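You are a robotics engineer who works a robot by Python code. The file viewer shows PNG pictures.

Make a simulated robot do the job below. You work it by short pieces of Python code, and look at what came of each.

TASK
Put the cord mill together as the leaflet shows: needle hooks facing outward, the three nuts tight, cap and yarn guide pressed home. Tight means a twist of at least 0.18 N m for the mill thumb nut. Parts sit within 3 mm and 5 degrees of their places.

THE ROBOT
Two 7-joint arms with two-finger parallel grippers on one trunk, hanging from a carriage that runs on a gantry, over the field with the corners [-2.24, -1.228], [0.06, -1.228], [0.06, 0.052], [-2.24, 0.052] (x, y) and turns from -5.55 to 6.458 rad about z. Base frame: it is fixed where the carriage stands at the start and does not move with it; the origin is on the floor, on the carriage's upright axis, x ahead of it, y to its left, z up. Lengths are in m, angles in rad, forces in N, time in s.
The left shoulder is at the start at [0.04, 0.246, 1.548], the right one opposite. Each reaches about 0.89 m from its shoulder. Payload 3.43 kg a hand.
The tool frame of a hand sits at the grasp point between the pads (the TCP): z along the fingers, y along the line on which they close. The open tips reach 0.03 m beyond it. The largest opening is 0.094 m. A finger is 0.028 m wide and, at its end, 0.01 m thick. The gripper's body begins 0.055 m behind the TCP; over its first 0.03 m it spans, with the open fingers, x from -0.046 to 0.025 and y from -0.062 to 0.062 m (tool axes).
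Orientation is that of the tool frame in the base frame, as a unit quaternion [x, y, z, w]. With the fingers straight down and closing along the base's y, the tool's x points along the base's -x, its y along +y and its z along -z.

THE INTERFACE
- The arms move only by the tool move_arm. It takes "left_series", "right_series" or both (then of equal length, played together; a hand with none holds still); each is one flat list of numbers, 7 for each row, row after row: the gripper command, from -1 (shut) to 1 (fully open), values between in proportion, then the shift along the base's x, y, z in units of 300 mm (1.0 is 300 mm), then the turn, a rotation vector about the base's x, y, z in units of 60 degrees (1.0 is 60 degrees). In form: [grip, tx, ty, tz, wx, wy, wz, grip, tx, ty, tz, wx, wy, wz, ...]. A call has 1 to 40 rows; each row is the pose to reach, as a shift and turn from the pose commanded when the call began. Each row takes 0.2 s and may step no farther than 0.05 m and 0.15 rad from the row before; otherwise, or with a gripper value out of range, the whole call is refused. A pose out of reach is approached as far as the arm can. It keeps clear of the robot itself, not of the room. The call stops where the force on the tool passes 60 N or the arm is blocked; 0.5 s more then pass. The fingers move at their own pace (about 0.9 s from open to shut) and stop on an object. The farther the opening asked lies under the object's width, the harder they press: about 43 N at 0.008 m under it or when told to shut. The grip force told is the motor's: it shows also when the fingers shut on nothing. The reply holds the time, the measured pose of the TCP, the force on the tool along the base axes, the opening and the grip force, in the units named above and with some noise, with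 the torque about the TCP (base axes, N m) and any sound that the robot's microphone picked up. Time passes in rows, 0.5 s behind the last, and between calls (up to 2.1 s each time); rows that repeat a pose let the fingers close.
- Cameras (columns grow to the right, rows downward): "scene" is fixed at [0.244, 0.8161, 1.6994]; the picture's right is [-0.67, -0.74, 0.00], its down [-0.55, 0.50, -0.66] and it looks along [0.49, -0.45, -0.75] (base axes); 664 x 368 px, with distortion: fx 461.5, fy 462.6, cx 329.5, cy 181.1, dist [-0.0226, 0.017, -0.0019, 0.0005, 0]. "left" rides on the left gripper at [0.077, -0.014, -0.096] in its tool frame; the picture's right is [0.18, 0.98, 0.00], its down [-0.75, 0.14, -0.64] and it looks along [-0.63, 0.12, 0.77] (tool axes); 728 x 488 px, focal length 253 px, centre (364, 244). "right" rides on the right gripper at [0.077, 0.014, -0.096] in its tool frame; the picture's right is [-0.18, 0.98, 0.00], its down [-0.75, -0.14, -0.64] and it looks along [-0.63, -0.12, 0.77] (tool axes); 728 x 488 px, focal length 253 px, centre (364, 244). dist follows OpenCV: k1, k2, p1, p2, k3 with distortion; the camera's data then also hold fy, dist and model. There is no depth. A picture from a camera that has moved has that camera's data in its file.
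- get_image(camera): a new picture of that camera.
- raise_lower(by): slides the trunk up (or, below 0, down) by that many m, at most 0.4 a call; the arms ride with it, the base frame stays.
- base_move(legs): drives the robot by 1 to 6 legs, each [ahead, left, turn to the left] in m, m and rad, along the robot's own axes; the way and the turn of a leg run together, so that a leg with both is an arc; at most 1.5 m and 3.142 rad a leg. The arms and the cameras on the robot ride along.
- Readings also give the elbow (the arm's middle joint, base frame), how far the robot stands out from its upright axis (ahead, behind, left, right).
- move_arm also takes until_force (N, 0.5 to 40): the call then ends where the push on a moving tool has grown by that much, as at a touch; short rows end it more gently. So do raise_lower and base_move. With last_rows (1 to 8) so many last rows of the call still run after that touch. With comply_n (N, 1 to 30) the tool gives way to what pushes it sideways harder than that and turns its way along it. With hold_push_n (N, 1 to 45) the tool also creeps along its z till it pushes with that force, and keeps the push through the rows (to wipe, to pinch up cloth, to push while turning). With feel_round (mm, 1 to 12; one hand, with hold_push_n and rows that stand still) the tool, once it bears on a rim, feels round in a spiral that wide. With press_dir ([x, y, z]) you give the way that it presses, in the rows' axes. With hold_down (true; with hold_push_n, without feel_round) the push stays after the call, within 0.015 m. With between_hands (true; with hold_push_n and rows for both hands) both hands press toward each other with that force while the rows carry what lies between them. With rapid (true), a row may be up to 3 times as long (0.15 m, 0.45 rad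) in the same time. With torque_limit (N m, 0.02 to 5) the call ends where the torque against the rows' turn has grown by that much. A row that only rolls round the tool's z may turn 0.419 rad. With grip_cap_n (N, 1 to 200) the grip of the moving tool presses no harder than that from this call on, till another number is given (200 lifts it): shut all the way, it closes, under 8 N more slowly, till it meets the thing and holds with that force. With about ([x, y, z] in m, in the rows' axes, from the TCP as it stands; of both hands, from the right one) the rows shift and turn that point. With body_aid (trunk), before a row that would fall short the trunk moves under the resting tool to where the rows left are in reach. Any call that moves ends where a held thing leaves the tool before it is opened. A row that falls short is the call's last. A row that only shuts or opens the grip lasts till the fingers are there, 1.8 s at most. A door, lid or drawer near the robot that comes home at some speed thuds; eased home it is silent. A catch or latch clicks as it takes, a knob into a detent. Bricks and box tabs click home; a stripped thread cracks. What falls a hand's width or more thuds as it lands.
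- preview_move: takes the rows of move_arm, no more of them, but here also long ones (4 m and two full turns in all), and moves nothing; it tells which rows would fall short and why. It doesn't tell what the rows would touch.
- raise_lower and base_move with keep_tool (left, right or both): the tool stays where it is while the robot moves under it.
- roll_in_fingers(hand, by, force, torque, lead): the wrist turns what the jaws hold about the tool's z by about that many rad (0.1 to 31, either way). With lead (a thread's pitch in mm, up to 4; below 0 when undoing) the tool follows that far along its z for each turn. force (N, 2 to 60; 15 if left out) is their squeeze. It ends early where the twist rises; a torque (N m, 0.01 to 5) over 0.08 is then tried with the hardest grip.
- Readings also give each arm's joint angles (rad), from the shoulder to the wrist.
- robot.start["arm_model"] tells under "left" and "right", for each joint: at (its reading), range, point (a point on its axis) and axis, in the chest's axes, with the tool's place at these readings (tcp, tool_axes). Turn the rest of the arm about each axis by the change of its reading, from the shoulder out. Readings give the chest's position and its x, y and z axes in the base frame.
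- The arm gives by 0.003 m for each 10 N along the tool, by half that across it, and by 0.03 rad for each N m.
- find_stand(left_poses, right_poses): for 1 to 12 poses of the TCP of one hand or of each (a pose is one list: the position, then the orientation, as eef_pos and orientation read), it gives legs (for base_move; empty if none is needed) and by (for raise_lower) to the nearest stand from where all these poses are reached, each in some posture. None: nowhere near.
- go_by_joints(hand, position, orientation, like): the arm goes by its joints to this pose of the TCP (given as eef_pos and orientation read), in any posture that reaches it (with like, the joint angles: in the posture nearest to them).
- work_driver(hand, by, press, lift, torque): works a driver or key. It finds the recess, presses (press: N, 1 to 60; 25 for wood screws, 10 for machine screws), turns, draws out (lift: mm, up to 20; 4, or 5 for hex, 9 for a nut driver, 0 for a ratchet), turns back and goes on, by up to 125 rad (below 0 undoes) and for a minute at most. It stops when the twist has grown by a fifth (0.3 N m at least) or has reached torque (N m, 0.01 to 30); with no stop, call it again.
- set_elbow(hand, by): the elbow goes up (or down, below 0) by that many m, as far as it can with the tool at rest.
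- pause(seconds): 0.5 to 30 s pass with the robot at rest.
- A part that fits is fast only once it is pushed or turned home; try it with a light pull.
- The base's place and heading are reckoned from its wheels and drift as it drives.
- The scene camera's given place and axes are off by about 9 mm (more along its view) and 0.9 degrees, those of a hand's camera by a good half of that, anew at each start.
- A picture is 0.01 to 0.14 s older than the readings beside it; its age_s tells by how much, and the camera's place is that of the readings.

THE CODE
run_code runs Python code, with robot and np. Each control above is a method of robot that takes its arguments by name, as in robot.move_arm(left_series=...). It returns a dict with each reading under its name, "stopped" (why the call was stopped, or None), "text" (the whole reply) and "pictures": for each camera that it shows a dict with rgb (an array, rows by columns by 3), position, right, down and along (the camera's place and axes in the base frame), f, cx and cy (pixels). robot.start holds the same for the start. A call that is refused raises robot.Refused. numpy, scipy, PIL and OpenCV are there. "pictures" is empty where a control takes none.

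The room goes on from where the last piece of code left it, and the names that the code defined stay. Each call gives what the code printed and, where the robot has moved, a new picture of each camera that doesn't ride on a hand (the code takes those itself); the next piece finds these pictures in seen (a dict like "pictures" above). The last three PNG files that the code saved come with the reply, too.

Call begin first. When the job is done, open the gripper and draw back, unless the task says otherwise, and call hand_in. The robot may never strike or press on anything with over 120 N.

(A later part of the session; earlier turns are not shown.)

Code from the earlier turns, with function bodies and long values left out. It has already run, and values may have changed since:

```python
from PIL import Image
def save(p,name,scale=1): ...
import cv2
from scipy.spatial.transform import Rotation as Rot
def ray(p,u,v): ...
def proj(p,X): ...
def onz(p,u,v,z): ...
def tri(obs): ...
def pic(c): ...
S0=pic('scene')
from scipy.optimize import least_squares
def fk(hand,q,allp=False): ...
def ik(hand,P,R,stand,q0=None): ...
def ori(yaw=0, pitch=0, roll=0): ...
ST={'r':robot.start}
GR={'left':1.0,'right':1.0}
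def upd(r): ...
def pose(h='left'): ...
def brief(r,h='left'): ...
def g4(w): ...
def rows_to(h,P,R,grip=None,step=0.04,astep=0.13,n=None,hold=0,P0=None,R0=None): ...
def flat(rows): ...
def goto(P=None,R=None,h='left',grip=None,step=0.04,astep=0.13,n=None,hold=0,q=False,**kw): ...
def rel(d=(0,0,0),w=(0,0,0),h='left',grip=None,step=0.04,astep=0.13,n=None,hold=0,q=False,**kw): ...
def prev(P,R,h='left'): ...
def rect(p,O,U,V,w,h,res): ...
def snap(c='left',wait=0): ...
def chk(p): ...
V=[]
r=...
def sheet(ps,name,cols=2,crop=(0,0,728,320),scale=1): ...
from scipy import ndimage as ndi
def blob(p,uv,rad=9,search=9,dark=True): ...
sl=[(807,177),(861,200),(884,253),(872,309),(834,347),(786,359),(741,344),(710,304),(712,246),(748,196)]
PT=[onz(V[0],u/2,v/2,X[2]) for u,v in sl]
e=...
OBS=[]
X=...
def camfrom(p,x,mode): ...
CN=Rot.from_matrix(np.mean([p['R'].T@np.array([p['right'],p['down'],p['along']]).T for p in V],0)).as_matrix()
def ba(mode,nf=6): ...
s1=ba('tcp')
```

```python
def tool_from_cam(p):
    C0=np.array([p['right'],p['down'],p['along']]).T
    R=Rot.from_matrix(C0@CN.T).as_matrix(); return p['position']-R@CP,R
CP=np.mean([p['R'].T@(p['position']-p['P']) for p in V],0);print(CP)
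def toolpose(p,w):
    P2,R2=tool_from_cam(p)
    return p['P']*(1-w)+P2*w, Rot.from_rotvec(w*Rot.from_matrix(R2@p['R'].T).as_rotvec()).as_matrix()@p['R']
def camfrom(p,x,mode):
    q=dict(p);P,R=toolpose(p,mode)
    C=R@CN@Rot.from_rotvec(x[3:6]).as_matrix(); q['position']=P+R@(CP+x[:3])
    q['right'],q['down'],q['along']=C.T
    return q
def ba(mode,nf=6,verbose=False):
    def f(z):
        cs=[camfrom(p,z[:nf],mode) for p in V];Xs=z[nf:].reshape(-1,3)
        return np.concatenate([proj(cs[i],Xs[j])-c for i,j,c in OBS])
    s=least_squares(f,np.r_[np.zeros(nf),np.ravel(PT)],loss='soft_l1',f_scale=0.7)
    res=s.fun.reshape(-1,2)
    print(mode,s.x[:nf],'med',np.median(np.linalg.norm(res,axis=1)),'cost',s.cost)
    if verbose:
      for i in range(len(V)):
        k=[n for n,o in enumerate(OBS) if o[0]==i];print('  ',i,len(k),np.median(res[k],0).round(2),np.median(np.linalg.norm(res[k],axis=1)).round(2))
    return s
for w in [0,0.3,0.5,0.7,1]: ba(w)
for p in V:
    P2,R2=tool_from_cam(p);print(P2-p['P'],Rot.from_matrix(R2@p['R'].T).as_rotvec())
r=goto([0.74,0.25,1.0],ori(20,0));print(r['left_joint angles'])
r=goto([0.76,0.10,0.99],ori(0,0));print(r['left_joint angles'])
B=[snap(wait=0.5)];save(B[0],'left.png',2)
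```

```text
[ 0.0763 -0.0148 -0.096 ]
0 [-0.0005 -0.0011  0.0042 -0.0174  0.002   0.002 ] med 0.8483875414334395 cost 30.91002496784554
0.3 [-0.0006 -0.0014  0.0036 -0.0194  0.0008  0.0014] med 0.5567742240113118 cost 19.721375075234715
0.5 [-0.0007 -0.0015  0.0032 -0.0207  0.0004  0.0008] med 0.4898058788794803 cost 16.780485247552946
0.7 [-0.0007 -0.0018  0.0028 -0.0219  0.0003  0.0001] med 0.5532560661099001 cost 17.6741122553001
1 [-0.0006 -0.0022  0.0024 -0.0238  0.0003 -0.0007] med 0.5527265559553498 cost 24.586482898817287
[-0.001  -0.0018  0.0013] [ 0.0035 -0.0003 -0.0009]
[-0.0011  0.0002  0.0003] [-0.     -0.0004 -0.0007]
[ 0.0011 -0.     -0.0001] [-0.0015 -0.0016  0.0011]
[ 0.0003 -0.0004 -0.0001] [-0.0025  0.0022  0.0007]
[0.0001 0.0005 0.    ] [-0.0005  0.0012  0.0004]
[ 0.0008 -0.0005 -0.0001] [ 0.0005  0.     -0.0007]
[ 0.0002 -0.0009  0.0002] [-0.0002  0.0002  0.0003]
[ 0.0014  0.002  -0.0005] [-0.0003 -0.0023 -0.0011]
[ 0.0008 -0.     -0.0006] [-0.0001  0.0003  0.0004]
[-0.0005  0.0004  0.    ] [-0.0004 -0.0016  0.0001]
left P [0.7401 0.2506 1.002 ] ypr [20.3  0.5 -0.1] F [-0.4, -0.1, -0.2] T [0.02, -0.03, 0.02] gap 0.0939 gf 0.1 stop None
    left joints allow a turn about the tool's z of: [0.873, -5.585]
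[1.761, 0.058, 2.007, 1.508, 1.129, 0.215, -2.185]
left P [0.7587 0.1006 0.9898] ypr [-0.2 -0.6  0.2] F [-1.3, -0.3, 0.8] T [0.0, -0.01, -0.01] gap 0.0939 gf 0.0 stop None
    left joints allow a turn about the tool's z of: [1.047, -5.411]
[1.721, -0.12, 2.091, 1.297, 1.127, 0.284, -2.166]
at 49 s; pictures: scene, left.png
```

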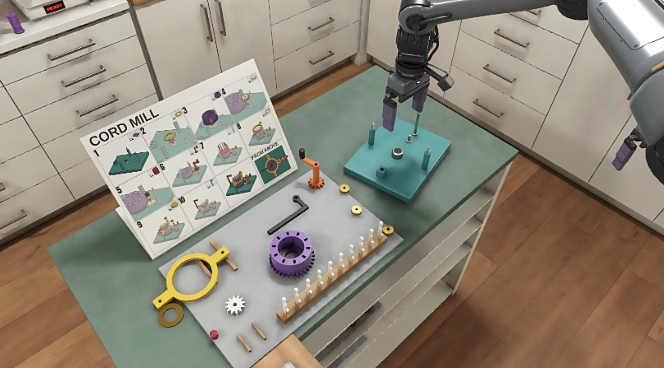

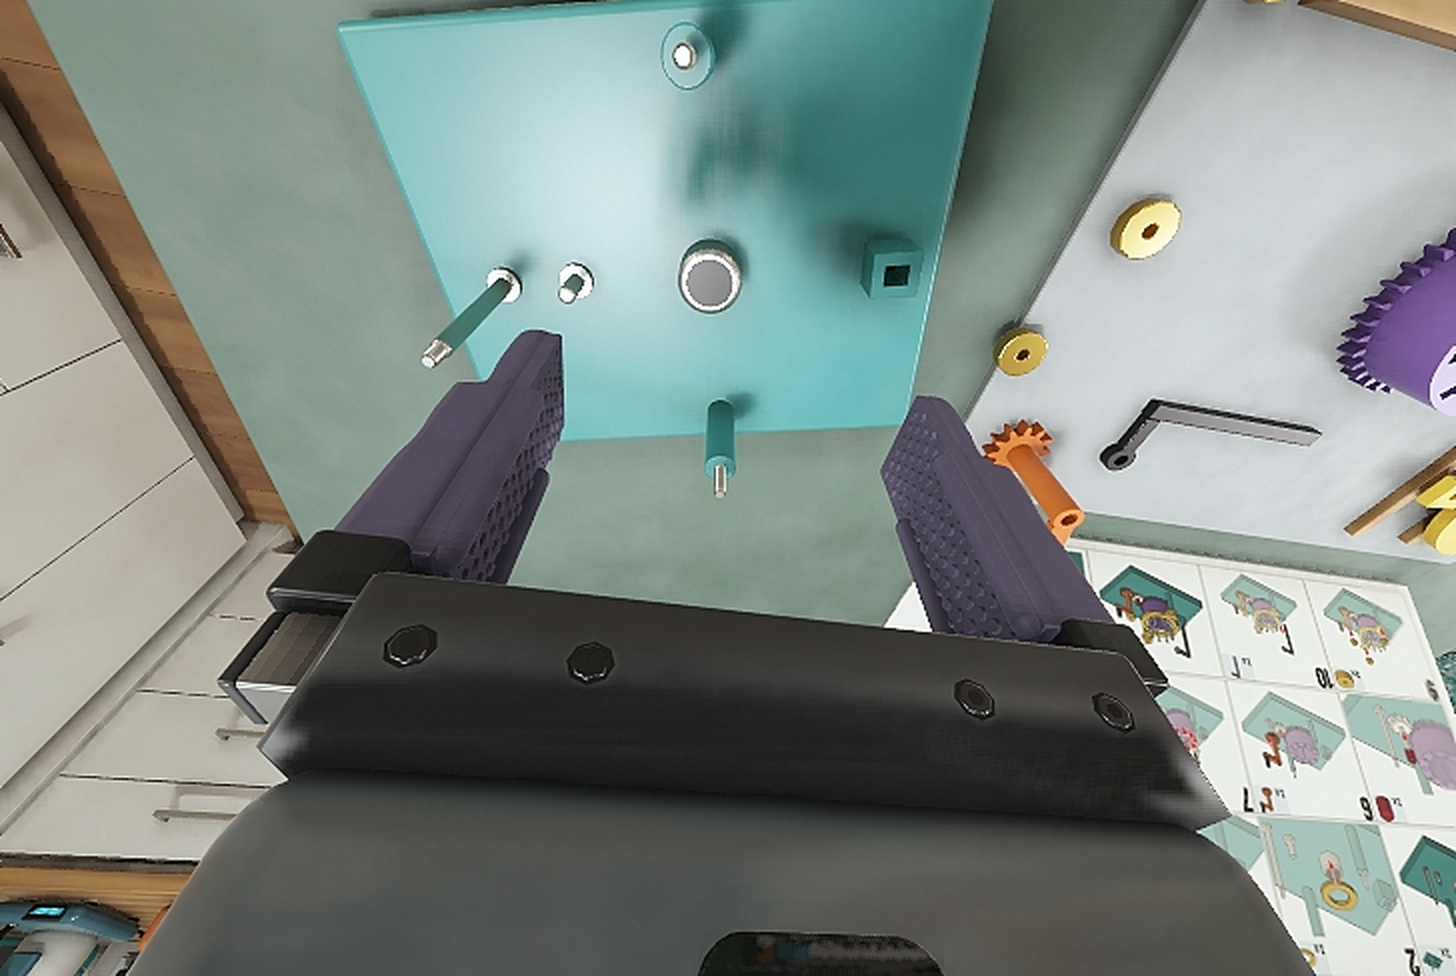

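```python
CMD={}
def sync(h='left'):
    CMD[h]=pose(h)
def move(P=None,R=None,h='left',grip=None,step=0.04,astep=0.13,n=None,hold=0,q=False,**kw):
    P0,R0=CMD[h]
    P=P0 if P is None else np.array(P,float); R=R0 if R is None else R
    rows=rows_to(h,P,R,grip,step,astep,n,hold,P0,R0)
    if grip is not None: GR[h]=grip
    r=upd(robot.move_arm(**{h+'_series':flat(rows)},**kw))
    bad=r['stopped'] or 'out of reach' in r['text'] or any(k in kw for k in ['hold_push_n','comply_n'])
    if bad: sync(h)
    else: CMD[h]=(P,R)
    if not q or bad: brief(r,h)
    return r
def dmove(d=(0,0,0),yaw=0,h='left',**kw):
    P0,R0=CMD[h]
    return move(P0+np.array(d,float),Rot.from_euler('z',yaw,degrees=True).as_matrix()@R0,h=h,**kw)
def snap(c='left',wait=0):
    if wait: upd(robot.pause(seconds=wait))
    r=robot.get_image(camera=c); p=dict(r['pictures'][c])
    if c!='scene':
        P,R=pose(c); p['P']=P;p['R']=R;p['q']=ST['r'][c+'_joint angles'];p['gap']=ST['r'][c+'_finger_gap']
        p['cmd']=CMD.get(c);p['chest']=(np.array(ST['r']['chest position']),np.array(ST['r']['chest axes']))
    return p
sync();sync('right')
B=[]
for P,o in [([0.77,0.09,0.965],ori(0,0)),([0.74,0.11,0.965],ori(-35,0)),([0.75,0.05,0.965],ori(40,5)),([0.77,0.05,0.965],ori(90,0)),([0.80,0.06,0.965],ori(140,0)),([0.79,0.09,0.965],ori(180,0)),([0.76,0.0,0.965],ori(100,18)),([0.78,0.11,0.97],ori(60,-18)),([0.72,0.09,0.96],ori(10,20)),([0.80,0.09,0.98],ori(0,-15))]:
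    r=move(P,o,q=True);p=snap(wait=0.5);B.append(p);P2,R2=tool_from_cam(p)
    print((p['P']-P)*1000,(P2-P)*1000,Rot.from_matrix(p['R']@o.T).as_rotvec()*1000,Rot.from_matrix(R2@o.T).as_rotvec()*1000,p['chest'][0],p['q'])
sheet(B[:6],'a.png');sheet(B[6:],'b.png')
```

```text
[-0.3 -0.3 -1.8] [ 0.041   0.7704 -1.7898] [-2. -6.  0.] [-0.578  -5.3597  0.3449] [0.0597 0.0492 1.3293] [1.667, -0.093, 2.117, 1.208, 1.089, 0.269, -2.122]
[ 0.  -1.9  0.4] [-0.1385 -0.7048 -0.5514] [-5.0189 -2.6127  3.4247] [-4.6821  1.5279  2.8773] [0.0587 0.0484 1.3267] [1.611, -0.188, 1.963, 1.361, 1.204, 0.113, -2.761]
[-0.6 -0.7 -0.5] [-1.135  -2.3217  0.7916] [-2.9956 -3.3152  2.8098] [-4.3324 -4.4974  1.269 ] [0.0587 0.0484 1.3268] [1.754, -0.227, 2.246, 1.354, 0.887, 0.309, -1.452]
[-1.2 -1.4 -0.6] [-1.476  -1.2547  0.5052] [ 1.4144 -1.4144  2.8289] [2.5122 0.3273 1.9003] [0.0599 0.0493 1.3268] [1.714, -0.106, 2.232, 1.169, 1.011, 0.372, -0.518]
[ 0.3 -2.  -0.4] [-0.5603 -2.3783  0.4355] [2.5627 1.195  0.248 ] [ 5.5049  1.7296 -2.4314] [0.0599 0.0487 1.3305] [1.665, 0.007, 2.241, 0.97, 1.04, 0.447, 0.408]
[ 0.4 -0.3  0.8] [ 1.0047 -2.2187  0.2899] [-2.  2. -2.] [-1.1406  2.1564 -3.7935] [0.0594 0.0494 1.3274] [1.717, 0.009, 2.267, 1.117, 0.984, 0.422, 0.97]
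[ 0.5 -1.2 -1.1] [-0.2808 -1.4646 -0.3787] [-0.4944 -1.8976  0.0253] [-0.148  -1.8212 -0.2808] [0.0593 0.0499 1.3318] [1.522, -0.091, 2.087, 0.625, 1.267, 0.693, 0.192]
[ 0.5 -0.9  1.2] [ 0.0737 -0.2255  0.6127] [ 3.7969 -1.044   2.2372] [ 4.0993 -1.2262  2.6155] [0.0593 0.0499 1.3315] [1.602, 0.216, 2.161, 0.867, 1.393, 0.241, -0.997]
[ 0.9 -1.9 -0.2] [ 1.018  -1.8054  0.2026] [-4.5882 -0.4473  1.5639] [-6.5086  1.9005 -1.1771] [0.0597 0.0493 1.3274] [1.782, -0.41, 2.257, 1.751, 0.651, -0.089, -2.091]
left P [0.796  0.0873 0.9801] ypr [  0.5 -13.2   0.2] F [-0.3, -0.7, 0.1] T [0.02, 0.01, -0.01] gap 0.0939 gf 0.1 stop None
    left hand out of reach, approached as far as the arm can: row 5 (row 5: joint 3 at its end (1 is at the shoulder); short by 0.004 m and 0.035 rad) | left joints allow a turn about the tool's z of: [1.222, -4.887]
[-3.9 -2.7 -0.1] [-4.5998 -1.4293  0.0074] [  1.0446 -31.2051   7.9347] [  2.4611 -32.527    7.8292] [0.0597 0.0481 1.3312] [1.609, 0.326, 2.573, 0.579, 1.203, 0.922, -1.906]
at 73 s; pictures: scene, a.png, b.png
```

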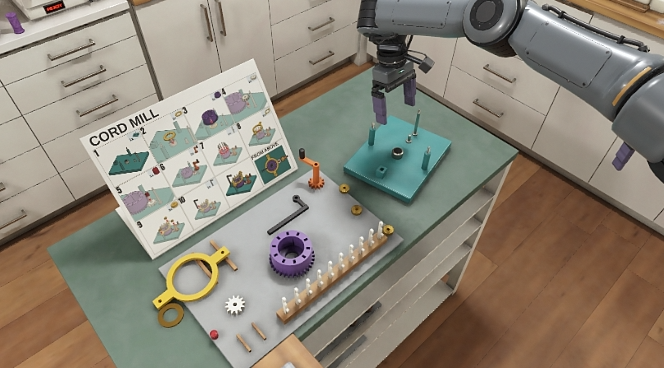

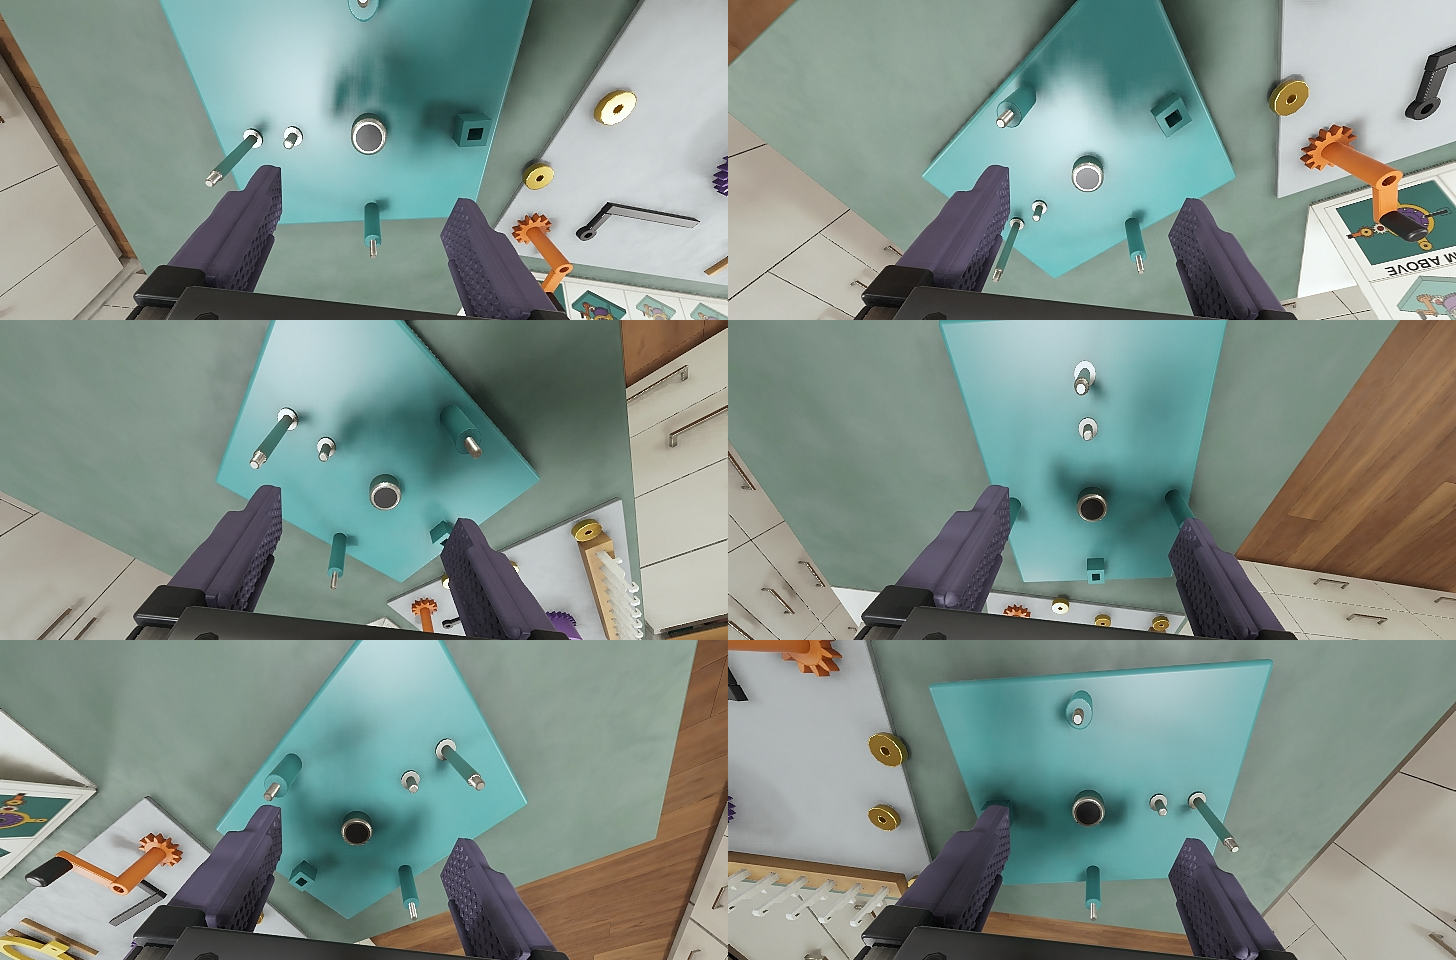

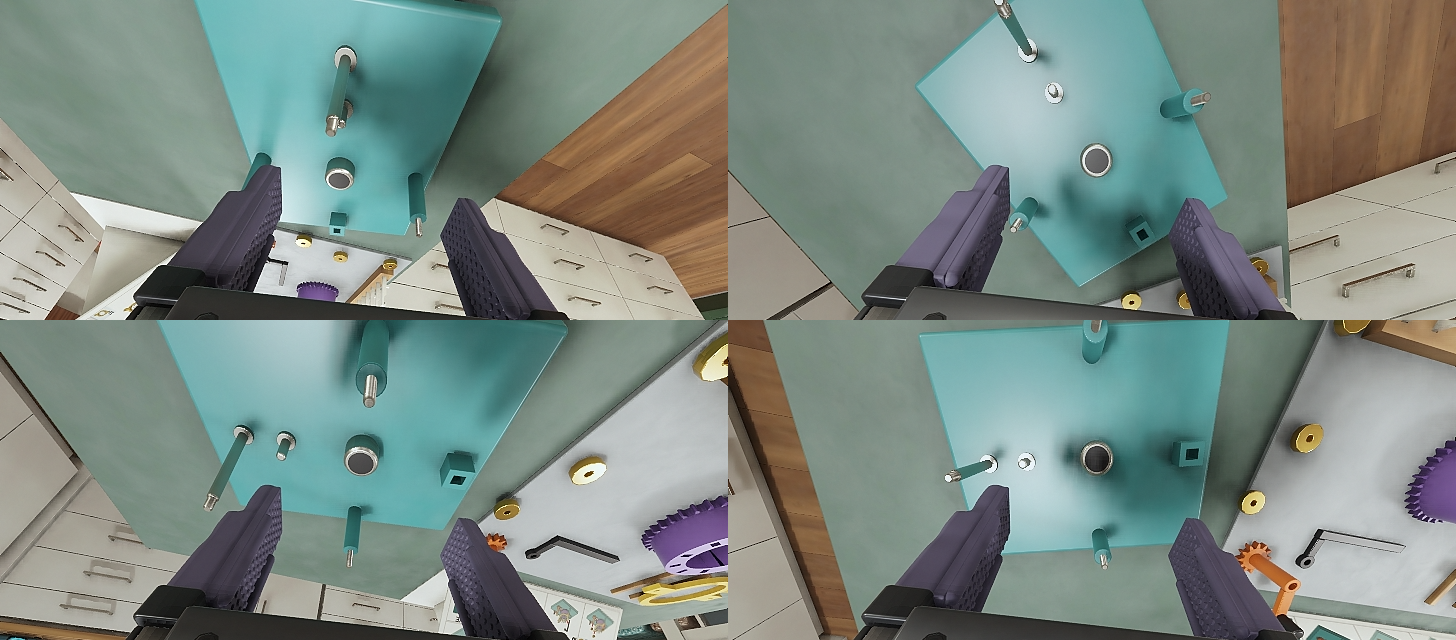

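```python
XC=ba(0.5).x[:6]
PT=list(ba(0.5).x[6:].reshape(-1,3))
def cal(p): return camfrom(p,XC,0.5)
Bc=[cal(p) for p in B]
man={'hub':{0:(369,135),1:(1087-728,176),2:(385,496-320),3:(1092-728,508-320),4:(356,832-640),5:(1088-728,812-640),6:(339,178),7:(1096-728,160),8:(361,460-320),9:(1097-728,458-320)},
'sock':{0:(476,132),1:(1173-728,119),3:(1096-728,577-320),4:(301,881-640),6:(338,230),7:(1143-728,235),8:(457,479-320),9:(1192-728,454-320)},
'shaft':{0:(210,182),1:(998-728,276),2:(255,464-320),3:(1081-728,389-320),4:(479,786-640),5:(1234-728,849-640),6:(332,132),8:(210,507-320),9:(949-728,479-320)},
'pin':{0:(289,144),1:(1036-728,218),2:(324,455-320),3:(1088-728,435-320),4:(412,788-640),5:(1162-728,812-640),7:(1052-728,88),8:(283,456-320),9:(1022-728,464-320)},
'postF':{0:(374,254),1:(1140-728,269),2:(334,586-320),4:(270,796-640),5:(1078-728,720-640),7:(1015-728,229),8:(350,564-320),9:(1105-728,566-320)},
'postN':{1:(1002-728,121),2:(476,453-320),4:(413,915-640),5:(1093-728,917-640),6:(420,234),7:(1208-728,97),8:(369,402-320)}}
F={}
for k,d in man.items():
    X,e=tri([(Bc[i],*uv) for i,uv in d.items()]);F[k]=X;print(k,X,e)
ALL=V+B
PT2=PT+[F['hub'],F['sock']]
OBS2=list(OBS)
for i,p in enumerate(Bc):
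    for j,X in enumerate(PT2):
        if j<10 or j in(13,14): continue
        c=blob(p,proj(p,X),rad=14 if j==15 else 8,search=4)
        if c is not None: OBS2.append((10+i,j,c))
for k in ['shaft','pin','postF','postN']:
    PT2.append(F[k])
    for i,uv in man[k].items(): OBS2.append((10+i,len(PT2)-1,np.array(uv,float)-0.3))
print(len(OBS2),[(i,j) for i,j,c in OBS2[len(OBS):] if j<17])
def pert(c,d):
    q=dict(c);Rr=Rot.from_rotvec(d[3:]).as_matrix();P=c['P']
    q['position']=P+Rr@(c['position']-P)+d[:3]
    for k in ['right','down','along']: q[k]=Rr@c[k]
    return q
nv=len(ALL)
byv=[[(j,c) for i,j,c in OBS2 if i==v] for v in range(nv)]
def f2(z):
    x=z[:6];D=z[6:6+6*nv].reshape(-1,6);Xs=z[6+6*nv:].reshape(-1,3);out=[]
    for v in range(nv):
        c=pert(camfrom(ALL[v],x,0.5),D[v]*1e-3)
        js=[j for j,_ in byv[v]];out.append(((proj(c,Xs[js])-np.array([u for _,u in byv[v]]))/np.where(np.array(js)>=17,0.7,0.35)[:,None]).ravel())
    out.append((D/np.array([.45,.45,.45,1,1,1])).ravel())
    out.append(x/np.array([.004,.004,.004,.012,.012,.012]))
    return np.concatenate(out)
s=least_squares(f2,np.r_[XC,np.zeros(6*nv),np.ravel(PT2)],loss='soft_l1',f_scale=1.5,x_scale='jac')
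print(s.x[:6],s.cost,len(s.fun));cov=np.linalg.inv(s.jac.T@s.jac);print(np.sqrt(np.diag(cov))[:6])
D=s.x[6:6+6*nv].reshape(-1,6);print(D.std(0));XS=s.x[6+6*nv:].reshape(-1,3);print(XS)
for v in range(10,19):
    P,R=toolpose(ALL[v],.5);print((P+D[v,:3]*1e-3-ALL[v]['cmd'][0])*1000)
```

```text
0.5 [-0.0007 -0.0015  0.0032 -0.0207  0.0004  0.0008] med 0.4898058788794803 cost 16.780485247552946
0.5 [-0.0007 -0.0015  0.0032 -0.0207  0.0004  0.0008] med 0.4898058788794803 cost 16.780485247552946
hub [0.7636 0.0902 0.8391] [0.0012, 0.0007, 0.0004, 0.0008, 0.0005, 0.0007, 0.0004, 0.0003, 0.0003, 0.0004]
sock [0.7434 0.1726 0.8465] [0.0013, 0.0016, 0.0012, 0.0015, 0.0014, 0.0019, 0.0013, 0.0009]
shaft [ 0.7881 -0.0091  0.9085] [0.0003, 0.0019, 0.0003, 0.0008, 0.0011, 0.0018, 0.001, 0.0012, 0.0007]
pin [0.7794 0.0261 0.8469] [0.0012, 0.0019, 0.0013, 0.0011, 0.001, 0.0008, 0.0005, 0.0016, 0.0006]
postF [0.8417 0.1093 0.8968] [0.001, 0.0011, 0.0006, 0.0021, 0.0014, 0.0011, 0.0008, 0.0008]
postN [0.6859 0.0711 0.8969] [0.0007, 0.0003, 0.0021, 0.0007, 0.0012, 0.0021, 0.0011]
168 [(10, 12), (10, 15), (10, 16), (11, 12), (11, 16), (12, 15), (13, 12), (13, 15), (13, 16), (14, 15), (14, 16), (15, 11), (15, 12), (15, 15), (16, 15), (16, 16), (17, 15), (17, 16), (18, 11), (18, 12), (18, 15), (18, 16), (19, 11), (19, 12), (19, 15), (19, 16)]
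[-0.0019 -0.0018  0.0031 -0.0157 -0.0007  0.004 ] 68.59499611457706 462
[0.0005 0.0003 0.0008 0.0018 0.001  0.0008]
[0.3334 0.2167 0.3561 0.1738 0.1922 0.3329]
[[ 0.6765  0.4865  0.8527]
 [ 0.6803  0.509   0.8529]
 [ 0.6967  0.525   0.8531]
 [ 0.7194  0.5282  0.8531]
 [ 0.7396  0.5176  0.8531]
 [ 0.7497  0.4971  0.8531]
 [ 0.7459  0.4745  0.8529]
 [ 0.7295  0.4585  0.8529]
 [ 0.7069  0.4552  0.8529]
 [ 0.6866  0.4659  0.8529]
 [ 0.7011  0.6516  0.8184]
 [ 0.7099  0.2939  0.8199]
 [ 0.779   0.2687  0.82  ]
 [ 0.8142  0.7618  0.8131]
 [ 0.8163  0.6031  0.8301]
 [ 0.7642  0.09    0.8416]
 [ 0.7447  0.1723  0.8462]
 [ 0.788  -0.0091  0.9089]
 [ 0.7795  0.0258  0.8464]
 [ 0.8417  0.1085  0.8967]
 [ 0.6865  0.0712  0.8972]]
[ 0.539  -0.1201 -1.5429]
[-0.0993 -1.1381 -0.0113]
[-0.9895 -1.3913  0.0437]
[-0.9608 -1.3336 -0.213 ]
[-0.3155 -1.9154  0.6393]
[ 0.6279 -1.4008  0.3608]
[ 0.1577 -1.3329 -0.8322]
[ 0.4383 -0.9483  0.2299]
[ 0.413  -1.8727  0.3511]
at 73 s; pictures: none, as the robot has not moved
```

```python
XC=s.x[:6].copy()
ALLc=[pert(camfrom(ALL[v],XC,0.5),D[v]*1e-3) for v in range(nv)]
HUB=XS[15].copy();SOCK=XS[16].copy();SHAFT=XS[17].copy();PIN=XS[18].copy();POSTF=XS[19].copy();POSTN=XS[20].copy()
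from PIL import ImageDraw
def top(c,cx,cy,z,half=0.06,res=0.0002,grid=0.01,marks=()):
    # up = +x, left = +y
    a=rect(c,[cx+half,cy+half,z],[0,-1,0],[-1,0,0],2*half,2*half,res)
    im=Image.fromarray(a);d=ImageDraw.Draw(im)
    if grid:
      for g in np.arange(np.ceil((cx-half)/grid),np.floor((cx+half)/grid)+1)*grid:
        v=(cx+half-g)/res;d.text((2,v-5),'%.0f'%(g*1000),fill=(255,0,0))
        for g2 in np.arange(np.ceil((cy-half)/grid),np.floor((cy+half)/grid)+1)*grid:
            u=(cy+half-g2)/res;d.line([(u-2,v),(u+2,v)],fill=(255,0,0));d.line([(u,v-2),(u,v+2)],fill=(255,0,0))
      for g2 in np.arange(np.ceil((cy-half)/grid),np.floor((cy+half)/grid)+1)*grid:
        d.text(((cy+half-g2)/res-8,2),'%.0f'%(g2*1000),fill=(255,0,0))
    for m in marks:
        u=(cy+half-m[1])/res;v=(cx+half-m[0])/res;r_=m[2]/res
        d.ellipse([u-r_,v-r_,u+r_,v+r_],outline=(0,255,0))
    return im
def hcat(ims,name,cols=None):
    cols=cols or len(ims);w=max(i.width for i in ims);h=max(i.height for i in ims)
    S=Image.new('RGB',(w*cols,h*((len(ims)+cols-1)//cols)))
    for i,im in enumerate(ims): S.paste(im,(w*(i%cols),h*(i//cols)))
    S.save(name)
print('mat corner',tri([(ALLc[1],1085/2,222/2),(ALLc[3],601,118),(ALLc[4],1411-728,96)]))
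print('table corner',tri([(ALLc[1],1230/2,402/2),(ALLc[2],1282/2,301/2),(ALLc[3],692,184)]))
print('washer',tri([(ALLc[1],815/2,504/2),(ALLc[2],766/2,361/2),(ALLc[7],658,766-640),(ALLc[9],595,1187-960)]))
print('cap',tri([(ALLc[1],910/2,377/2),(ALLc[2],912/2,184/2),(ALLc[4],1323-728,210),(ALLc[8],1437-728,742-640)]))
hcat([top(ALLc[2],0.77,0.70,0.81,half=0.13,res=0.00035),top(ALLc[7],0.77,0.70,0.81,half=0.13,res=0.00035)],'a.png')
hcat([top(ALLc[0],0.713,0.492,0.853,half=0.07),top(ALLc[9],0.713,0.492,0.853,half=0.07)],'b.png')
```

```text
mat corner (array([0.5807, 0.727 , 0.8055]), [0.0006, 0.0007, 0.0002])
table corner (array([0.5656, 0.8934, 0.7978]), [0.0008, 0.0011, 0.0007])
washer (array([0.7745, 0.7582, 0.8078]), [0.0002, 0.0004, 0.0002, 0.0006])
cap (array([0.6756, 0.7219, 0.8192]), [0.0006, 0.0013, 0.0014, 0.0013])
at 73 s; pictures: a.png, b.png
```

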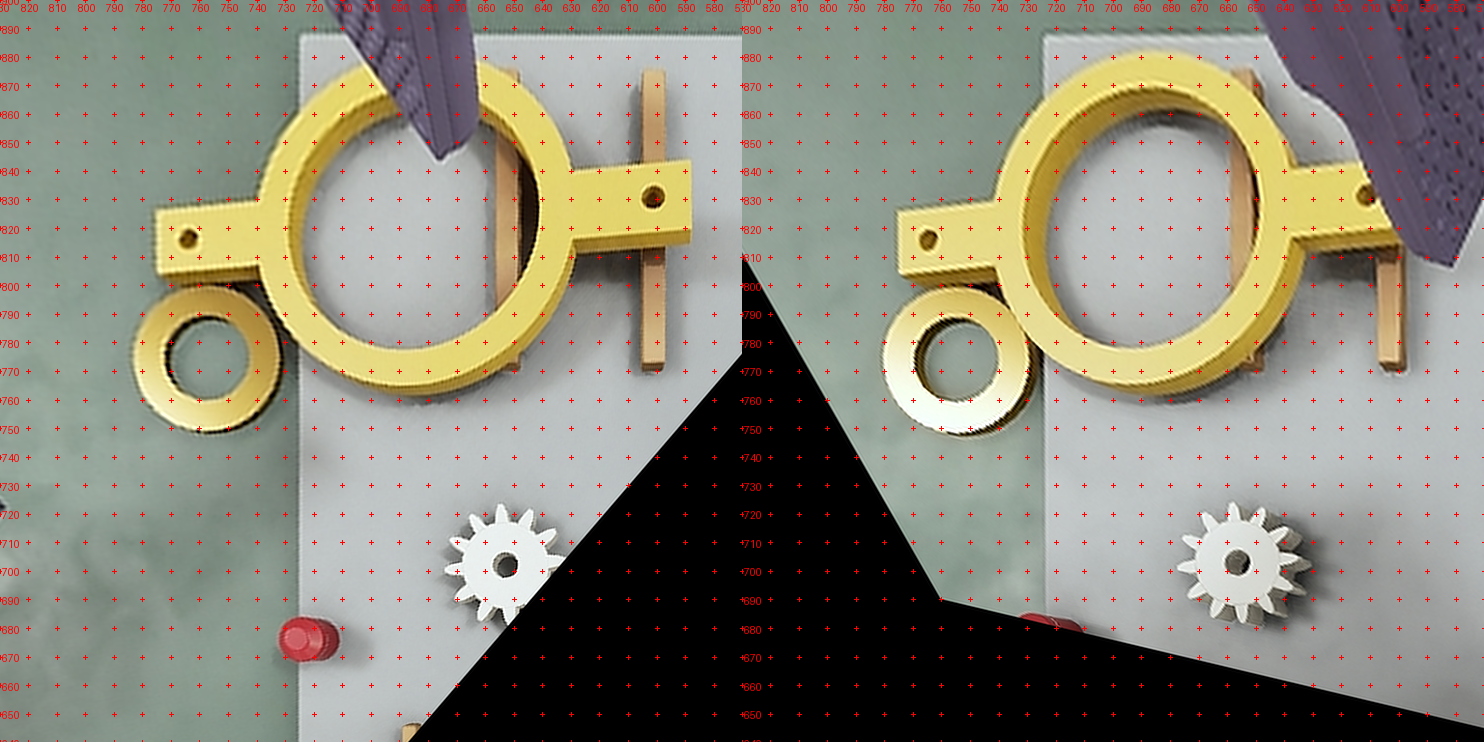

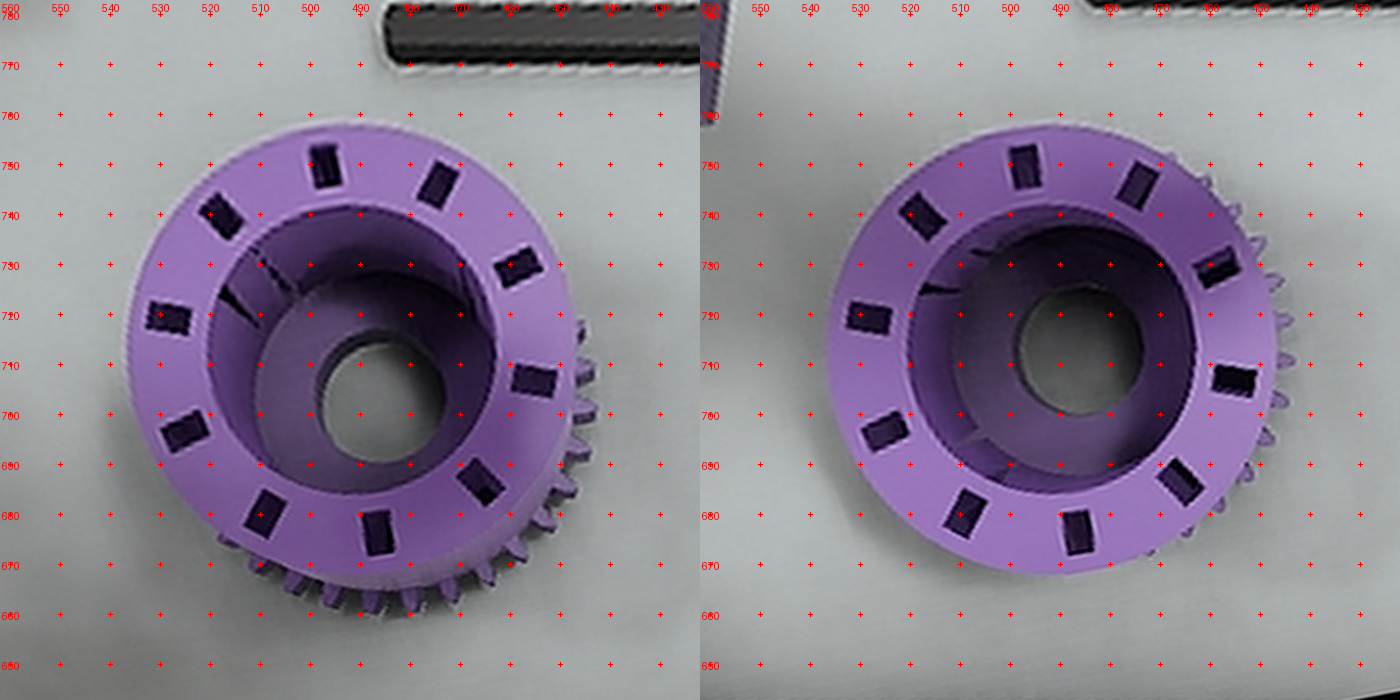

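```python
print('counter corner',tri([(ALLc[6],1316-728,549-320),(S0,590/2,668/2)]), tri([(ALLc[6],1316-728,549-320),(ALLc[4],1329-728,22)]))
save(V[6],'a.png',2);
c=ALLc[0];P,R=toolpose(V[0],.5)
im=Image.fromarray(c['rgb']).resize((1456,976),Image.LANCZOS);d=ImageDraw.Draw(im)
for sy in (-1,1):
    for z in (0.03,0.0):
        q=[tuple((proj(cal(V[0]),P+R@np.array([x,sy*y,z]))+.5)*2) for x,y in [(0.014,0.047),(0.014,0.057),(-0.014,0.057),(-0.014,0.047),(0.014,0.047)]]
        d.line(q,fill=(255,0,0))
im.crop((380,280,1100,640)).resize((1440,720)).save('b.png')
qn=np.array(ST['r']['left_joint angles'])
for zc in [1.0,1.08,1.15,1.22]:
  for tipP,yw in [((0.7745,0.758,0.805),44),((0.68,0.772,0.805),50)]:
    for t in [0,10,20,25,30]:
        o=ori(yw,t);P=np.array(tipP)-o@np.array([0.014,0,0.03])
        q,e,er,el=ik('left',P,o,(0.06,0.05,-0.604,zc),[1.7,1.2,2.3,0.6,0.6,0.6,-2.6])
        q2,e2,er2,el2=ik('left',P,o,(0.06,0.05,-0.604,zc),[0.3,1.2,1.2,0.6,0.2,-1.5,-0.6])
        if min(e,e2)<0.001: print(zc,tipP,t,q.round(2),round(e,3),el.round(2),q2.round(2),round(e2,3),el2.round(2))
```

```text
counter corner (array([0.5623, 0.6133, 0.8322]), [0.0034, 0.0034]) (array([0.5583, 0.616 , 0.8286]), [0.001, 0.001])
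1.0 (0.7745, 0.758, 0.805) 20 [ 2.19  1.38  2.34  0.16  0.48  1.13 -2.69] 0.0 [0.46 0.48 1.01] [ 0.76  1.27  0.8   0.47  0.15 -1.47 -0.14] 0.0 [0.48 0.46 0.96]
1.0 (0.7745, 0.758, 0.805) 25 [ 2.42  1.19  1.81  0.53  0.69  0.74 -2.5 ] 0.0 [0.48 0.46 1.07] [ 0.58  1.16  0.97  0.7   0.3  -1.49 -0.28] 0.0 [0.48 0.45 0.92]
1.0 (0.7745, 0.758, 0.805) 30 [ 2.35  1.07  1.72  0.75  0.71  0.49 -2.47] 0.0 [0.49 0.43 1.09] [ 0.49  1.08  1.06  0.86  0.37 -1.46 -0.35] 0.0 [0.47 0.44 0.89]
1.0 (0.68, 0.772, 0.805) 10 [ 2.87  1.22  1.62  0.59  0.53  1.09 -2.69] 0.0 [0.44 0.49 1.08] [ 0.33  1.26  1.14  0.64  0.4  -1.76 -0.35] 0.0 [0.45 0.48 0.93]
1.0 (0.68, 0.772, 0.805) 20 [ 2.54  1.07  1.48  0.86  0.85  0.59 -2.44] 0.0 [0.47 0.44 1.11] [ 0.17  1.09  1.27  0.97  0.49 -1.74 -0.41] 0.0 [0.44 0.47 0.87]
1.0 (0.68, 0.772, 0.805) 25 [ 2.41  1.    1.48  1.    0.86  0.39 -2.44] 0.0 [0.49 0.42 1.12] [ 0.14  1.02  1.29  1.1   0.5  -1.7  -0.42] 0.0 [0.43 0.46 0.85]
1.0 (0.68, 0.772, 0.805) 30 [ 2.32  0.94  1.5   1.14  0.83  0.23 -2.46] 0.0 [0.5  0.4  1.12] [ 0.13  0.95  1.32  1.21  0.51 -1.65 -0.43] 0.0 [0.42 0.45 0.83]
1.08 (0.7745, 0.758, 0.805) 20 [ 2.02  1.36  2.54  0.35  0.28  0.94 -2.87] 0.0 [0.47 0.47 1.08] [ 0.63  1.2   0.95  0.4   0.19 -1.32 -0.19] 0.0 [0.48 0.46 1.01]
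1.08 (0.7745, 0.758, 0.805) 25 [ 2.05  1.27  2.09  0.48  0.68  0.62 -2.45] 0.0 [0.48 0.46 1.1 ] [ 0.5   1.07  1.09  0.65  0.33 -1.34 -0.33] 0.0 [0.47 0.44 0.97]
1.08 (0.7745, 0.758, 0.805) 30 [ 2.09  1.14  1.94  0.73  0.65  0.39 -2.47] 0.0 [0.5  0.43 1.13] [ 0.44  0.98  1.16  0.81  0.37 -1.31 -0.38] 0.0 [0.47 0.43 0.94]
1.08 (0.68, 0.772, 0.805) 10 [ 2.59  1.39  1.77  0.45  0.69  0.99 -2.53] 0.0 [0.44 0.5  1.1 ] [ 0.29  1.16  1.23  0.61  0.43 -1.61 -0.39] 0.0 [0.45 0.47 0.98]
1.08 (0.68, 0.772, 0.805) 20 [ 2.24  1.17  1.67  0.83  0.86  0.43 -2.38] 0.0 [0.49 0.45 1.14] [ 0.19  0.97  1.31  0.95  0.5  -1.59 -0.44] 0.0 [0.43 0.45 0.92]
1.08 (0.68, 0.772, 0.805) 25 [ 2.17  1.08  1.68  0.99  0.81  0.26 -2.42] 0.0 [0.5  0.43 1.15] [ 0.18  0.9   1.33  1.07  0.51 -1.55 -0.46] 0.0 [0.43 0.44 0.9 ]
1.08 (0.68, 0.772, 0.805) 30 [ 2.13  1.02  1.69  1.13  0.75  0.12 -2.46] 0.0 [0.51 0.41 1.16] [ 0.18  0.83  1.36  1.18  0.51 -1.49 -0.47] 0.0 [0.42 0.43 0.88]
1.15 (0.7745, 0.758, 0.805) 25 [ 1.79  1.31  2.54  0.51  0.41  0.6  -2.7 ] 0.002 [0.48 0.46 1.14] [ 0.49  1.05  1.16  0.51  0.29 -1.16 -0.32] 0.0 [0.47 0.44 1.03]
1.15 (0.7745, 0.758, 0.805) 30 [ 1.8   1.23  2.3   0.64  0.53  0.37 -2.52] 0.0 [0.5  0.44 1.15] [ 0.43  0.93  1.24  0.71  0.33 -1.15 -0.38] 0.0 [0.47 0.42 0.99]
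1.15 (0.68, 0.772, 0.805) 10 [ 1.91  1.47  2.52  0.41  0.49  0.95 -2.7 ] 0.0 [0.44 0.5  1.13] [ 0.3   1.12  1.29  0.48  0.39 -1.44 -0.37] 0.0 [0.45 0.47 1.04]
1.15 (0.68, 0.772, 0.805) 20 [ 1.99  1.25  1.97  0.77  0.76  0.4  -2.41] 0.0 [0.48 0.46 1.17] [ 0.22  0.91  1.36  0.87  0.48 -1.43 -0.46] 0.0 [0.43 0.44 0.97]
1.15 (0.68, 0.772, 0.805) 25 [ 1.98  1.16  1.93  0.94  0.7   0.23 -2.45] 0.0 [0.5  0.44 1.18] [ 0.22  0.83  1.39  1.    0.48 -1.38 -0.47] 0.0 [0.43 0.42 0.95]
1.15 (0.68, 0.772, 0.805) 30 [ 1.97  1.1   1.93  1.07  0.64  0.09 -2.48] 0.0 [0.51 0.42 1.19] [ 0.22  0.75  1.41  1.11  0.46 -1.33 -0.49] 0.0 [0.42 0.41 0.93]
1.22 (0.7745, 0.758, 0.805) 30 [ 0.96  1.21  2.54  0.28  0.72  0.13 -1.95] 0.006 [0.47 0.46 1.14] [ 0.42  0.96  1.29  0.46  0.25 -0.93 -0.33] 0.0 [0.46 0.43 1.07]
1.22 (0.68, 0.772, 0.805) 20 [ 1.67  1.36  2.52  0.68  0.52  0.47 -2.6 ] 0.0 [0.47 0.47 1.2 ] [ 0.25  0.88  1.43  0.72  0.41 -1.24 -0.44] 0.0 [0.43 0.43 1.04]
1.22 (0.68, 0.772, 0.805) 25 [ 1.74  1.27  2.34  0.83  0.53  0.26 -2.55] 0.0 [0.49 0.46 1.21] [ 0.24  0.79  1.46  0.86  0.4  -1.2  -0.46] 0.0 [0.43 0.41 1.01]
1.22 (0.68, 0.772, 0.805) 30 [ 1.77  1.21  2.28  0.96  0.48  0.1  -2.56] 0.0 [0.5  0.44 1.22] [ 0.25  0.71  1.49  0.98  0.38 -1.15 -0.47] 0.0 [0.42 0.4  0.99]
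at 73 s; pictures: a.png, b.png
```

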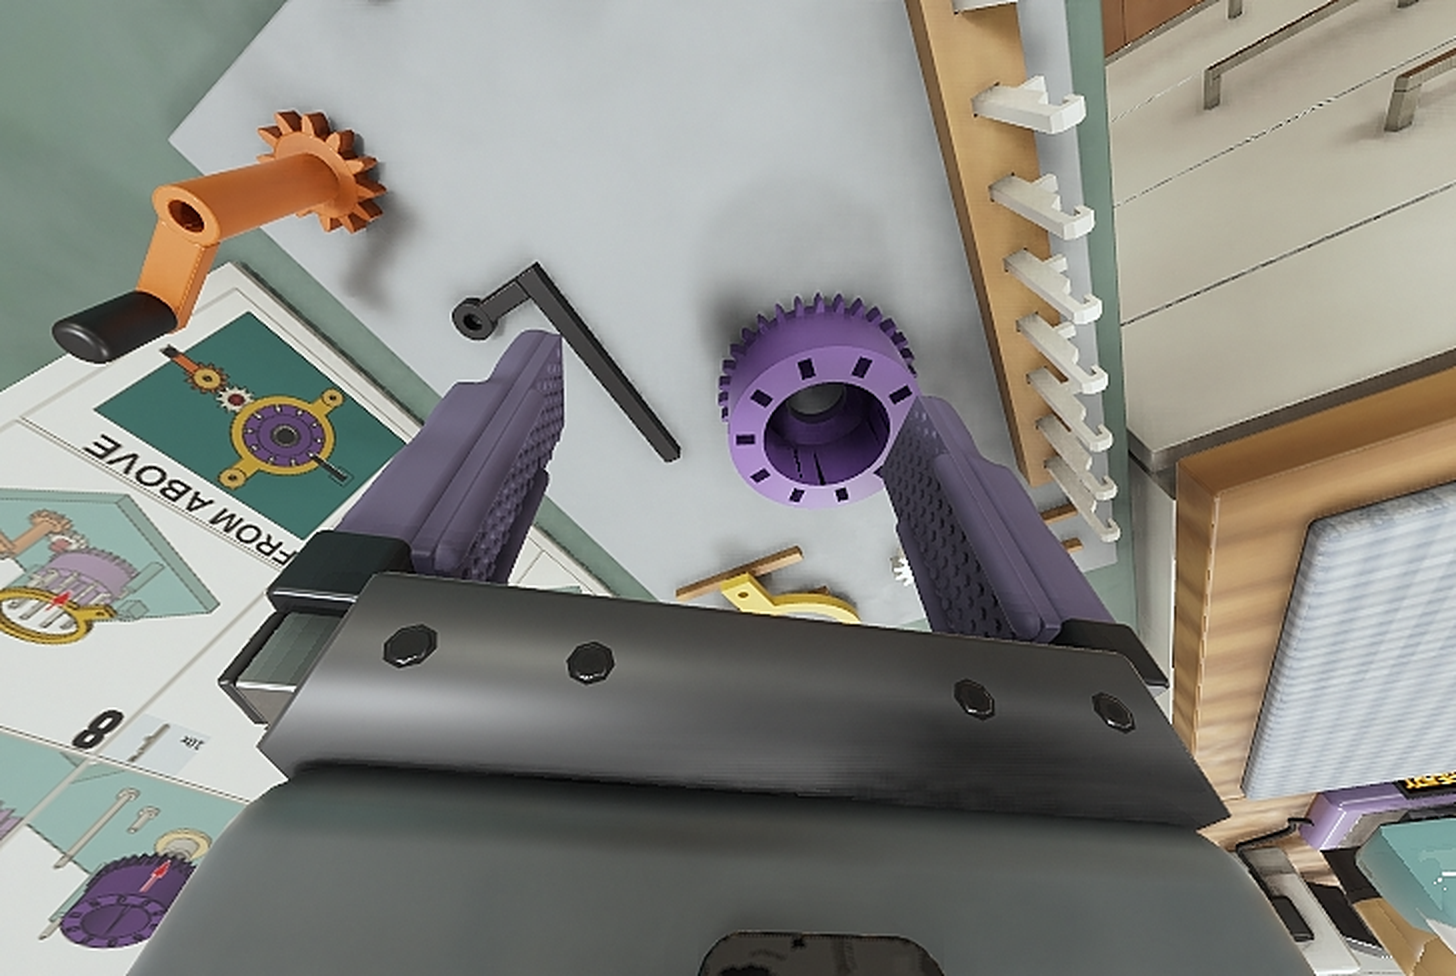

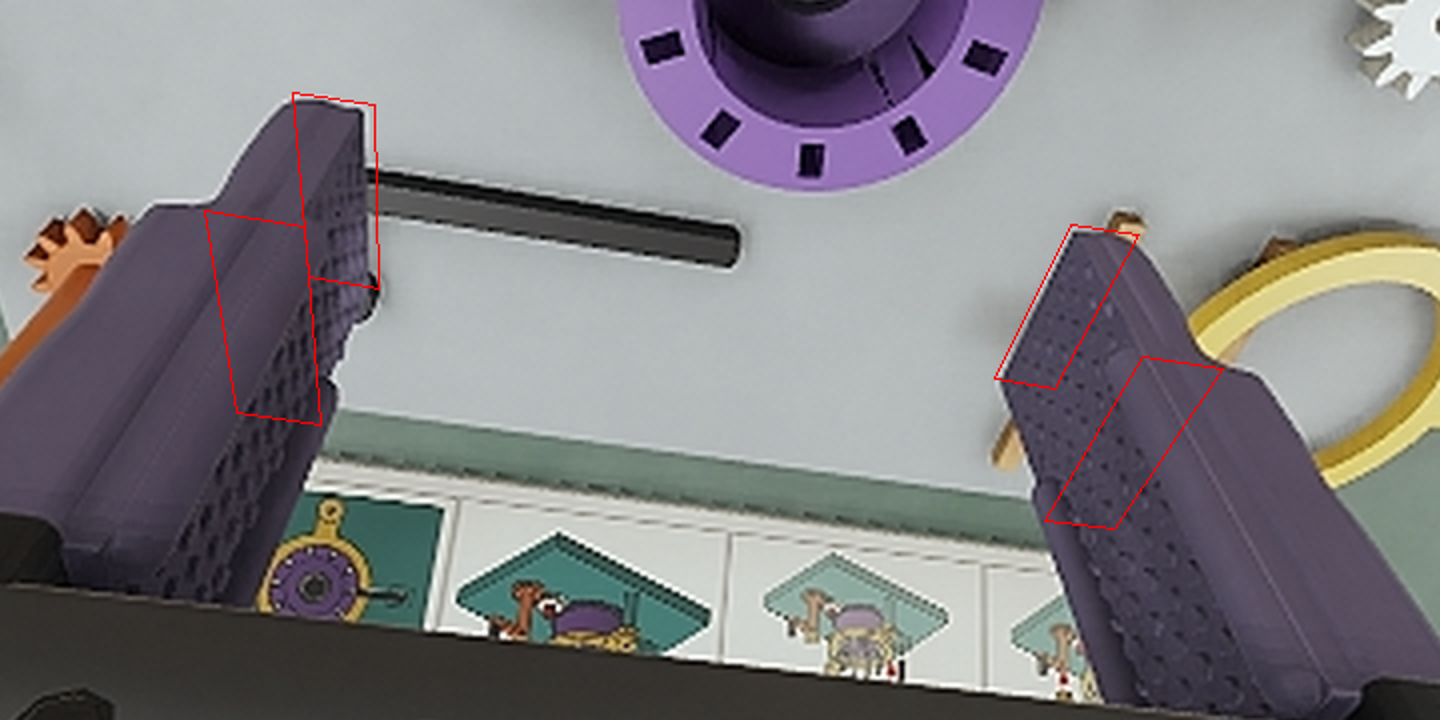

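```python
r=move([0.72,0.30,0.99],ori(20,10),q=True)
r=move([0.69,0.62,0.95],ori(44,24))
r=upd(robot.raise_lower(by=-0.22,keep_tool='left'));sync();sync('right');print(r['text'])
o=ori(44,24);Pw=np.array([0.7745,0.758,0.805])-o@np.array([0.014,0,0.03]);print(Pw)
prev(Pw,o)
```

```text
left P [0.69   0.6215 0.948 ] ypr [44.2 24.3 -0.5] F [0.0, -0.7, 0.2] T [0.0, 0.02, 0.0] gap 0.0939 gf 0.2 stop None
    left joints allow a turn about the tool's z of: [5.236, -6.283]
clock: 80.7
left_eef_pos: [0.69, 0.6213, 0.9483]
left_orientation: [-0.366, 0.907, 0.075, 0.196]
left_force: [0.1, 0.2, -0.1]
left_wrist_torque: [0.02, -0.01, 0.01]
left_finger_gap: 0.0939
left_gripper_force: 0.2
left_joint angles: [1.901, 0.595, 1.452, 1.489, 1.22, -0.023, -2.346]
left_elbow: [0.5611, 0.2668, 1.1986]
right_eef_pos: [0.3175, -0.2956, 0.676]
right_orientation: [0.297, 0.955, 0.0, 0.0]
right_force: [0.0, 1.0, -1.0]
right_wrist_torque: [-0.03, 0.01, -0.01]
right_finger_gap: 0.0939
right_gripper_force: 0.0
right_joint angles: [-0.007, -0.073, -0.197, 1.909, -0.211, -1.925, 0.396]
right_elbow: [-0.0051, -0.1675, 0.7738]
trunk travel left (down, up): [-0.341, 0.44]
robot x, y, heading: [0.0558, 0.0479, -0.604]
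stands out: [0.459, 0.094, 0.864, 0.308]
chest position: [0.0596, 0.0489, 1.1096]
chest axes: [[0.8232, -0.5678, 0.0], [0.5678, 0.8232, 0.0], [0.0, 0.0, 1.0]]
[0.7749 0.7584 0.8381]
every row is in reach
at 81 s; pictures: scene
```

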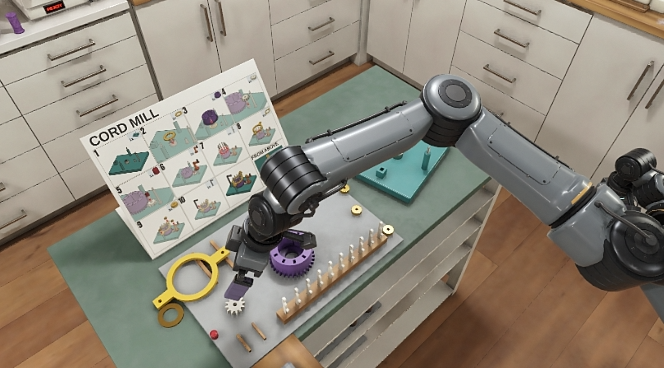

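```python
o=ori(44,24)
r=move([0.745,0.74,0.875],o);W1=snap(wait=0.5)
r=move([0.70,0.785,0.875],o,q=True);W2=snap(wait=0.5)
hcat([top(cal(W1),0.765,0.75,0.807,half=0.06,res=0.00017),top(cal(W2),0.765,0.75,0.807,half=0.06,res=0.00017)],'a.png')
r=move([0.71,0.785,0.855],o,grip=-1,hold=3,grip_cap_n=20)
r=move([0.71,0.785,0.828],o,until_force=3,n=6)
P,R=pose();print('tip',P+R@np.array([0.014,0,0.03]))
r=upd(robot.pause(seconds=0.5));brief(r);print(r['left_mean force']);P,R=pose();print('tip',P+R@np.array([0.014,0,0.03]))
save(snap(),'left.png',2)
r=dmove([0,0,0.02])
```

```text
left P [0.7464 0.7387 0.8764] ypr [43.9 23.8  0.1] F [0.3, 0.3, -1.0] T [0.0, 0.02, 0.02] gap 0.0939 gf 0.1 stop None
    left joints allow a turn about the tool's z of: [4.538, -6.283]
left P [0.7094 0.7849 0.8552] ypr [44.1 23.8  0.2] F [-0.1, 0.3, -0.7] T [0.02, -0.01, 0.02] gap 0.0742 gf 0.0 stop None
    left joints allow a turn about the tool's z of: [1.571, -6.283]
left P [0.709  0.7867 0.8329] ypr [43.8 23.8  0. ] F [0.0, 0.3, -0.8] T [-0.02, 0.0, 0.03] gap 0.0344 gf 0.0 stop stopped in row 6 (left hand): the force on the tool changed by as much as was asked; the commanded pose now lies on the row's line, as far along as the tool got
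    left joints allow a turn about the tool's z of: [1.047, -6.283] | stopped in row 6 (left hand): the force on the tool changed by as much as was asked; the commanded pose now lies on the row's line, as far along as the tool got
tip [0.7085 0.7862 0.7998]
left P [0.7098 0.7877 0.8316] ypr [44.5 23.9 -0.2] F [-0.3, 0.3, -0.3] T [0.0, 0.0, 0.01] gap 0.0181 gf 0.1 stop None
[0.04, 0.25, -0.15]
tip [0.7094 0.7872 0.7985]
left P [0.7113 0.7851 0.8521] ypr [44.5 24.1 -0.1] F [-0.5, -0.1, -0.6] T [-0.04, 0.0, 0.01] gap 0.0001 gf 21.3 stop None
    left joints allow a turn about the tool's z of: [1.571, -6.283]
at 90 s; pictures: scene, a.png, left.png
```

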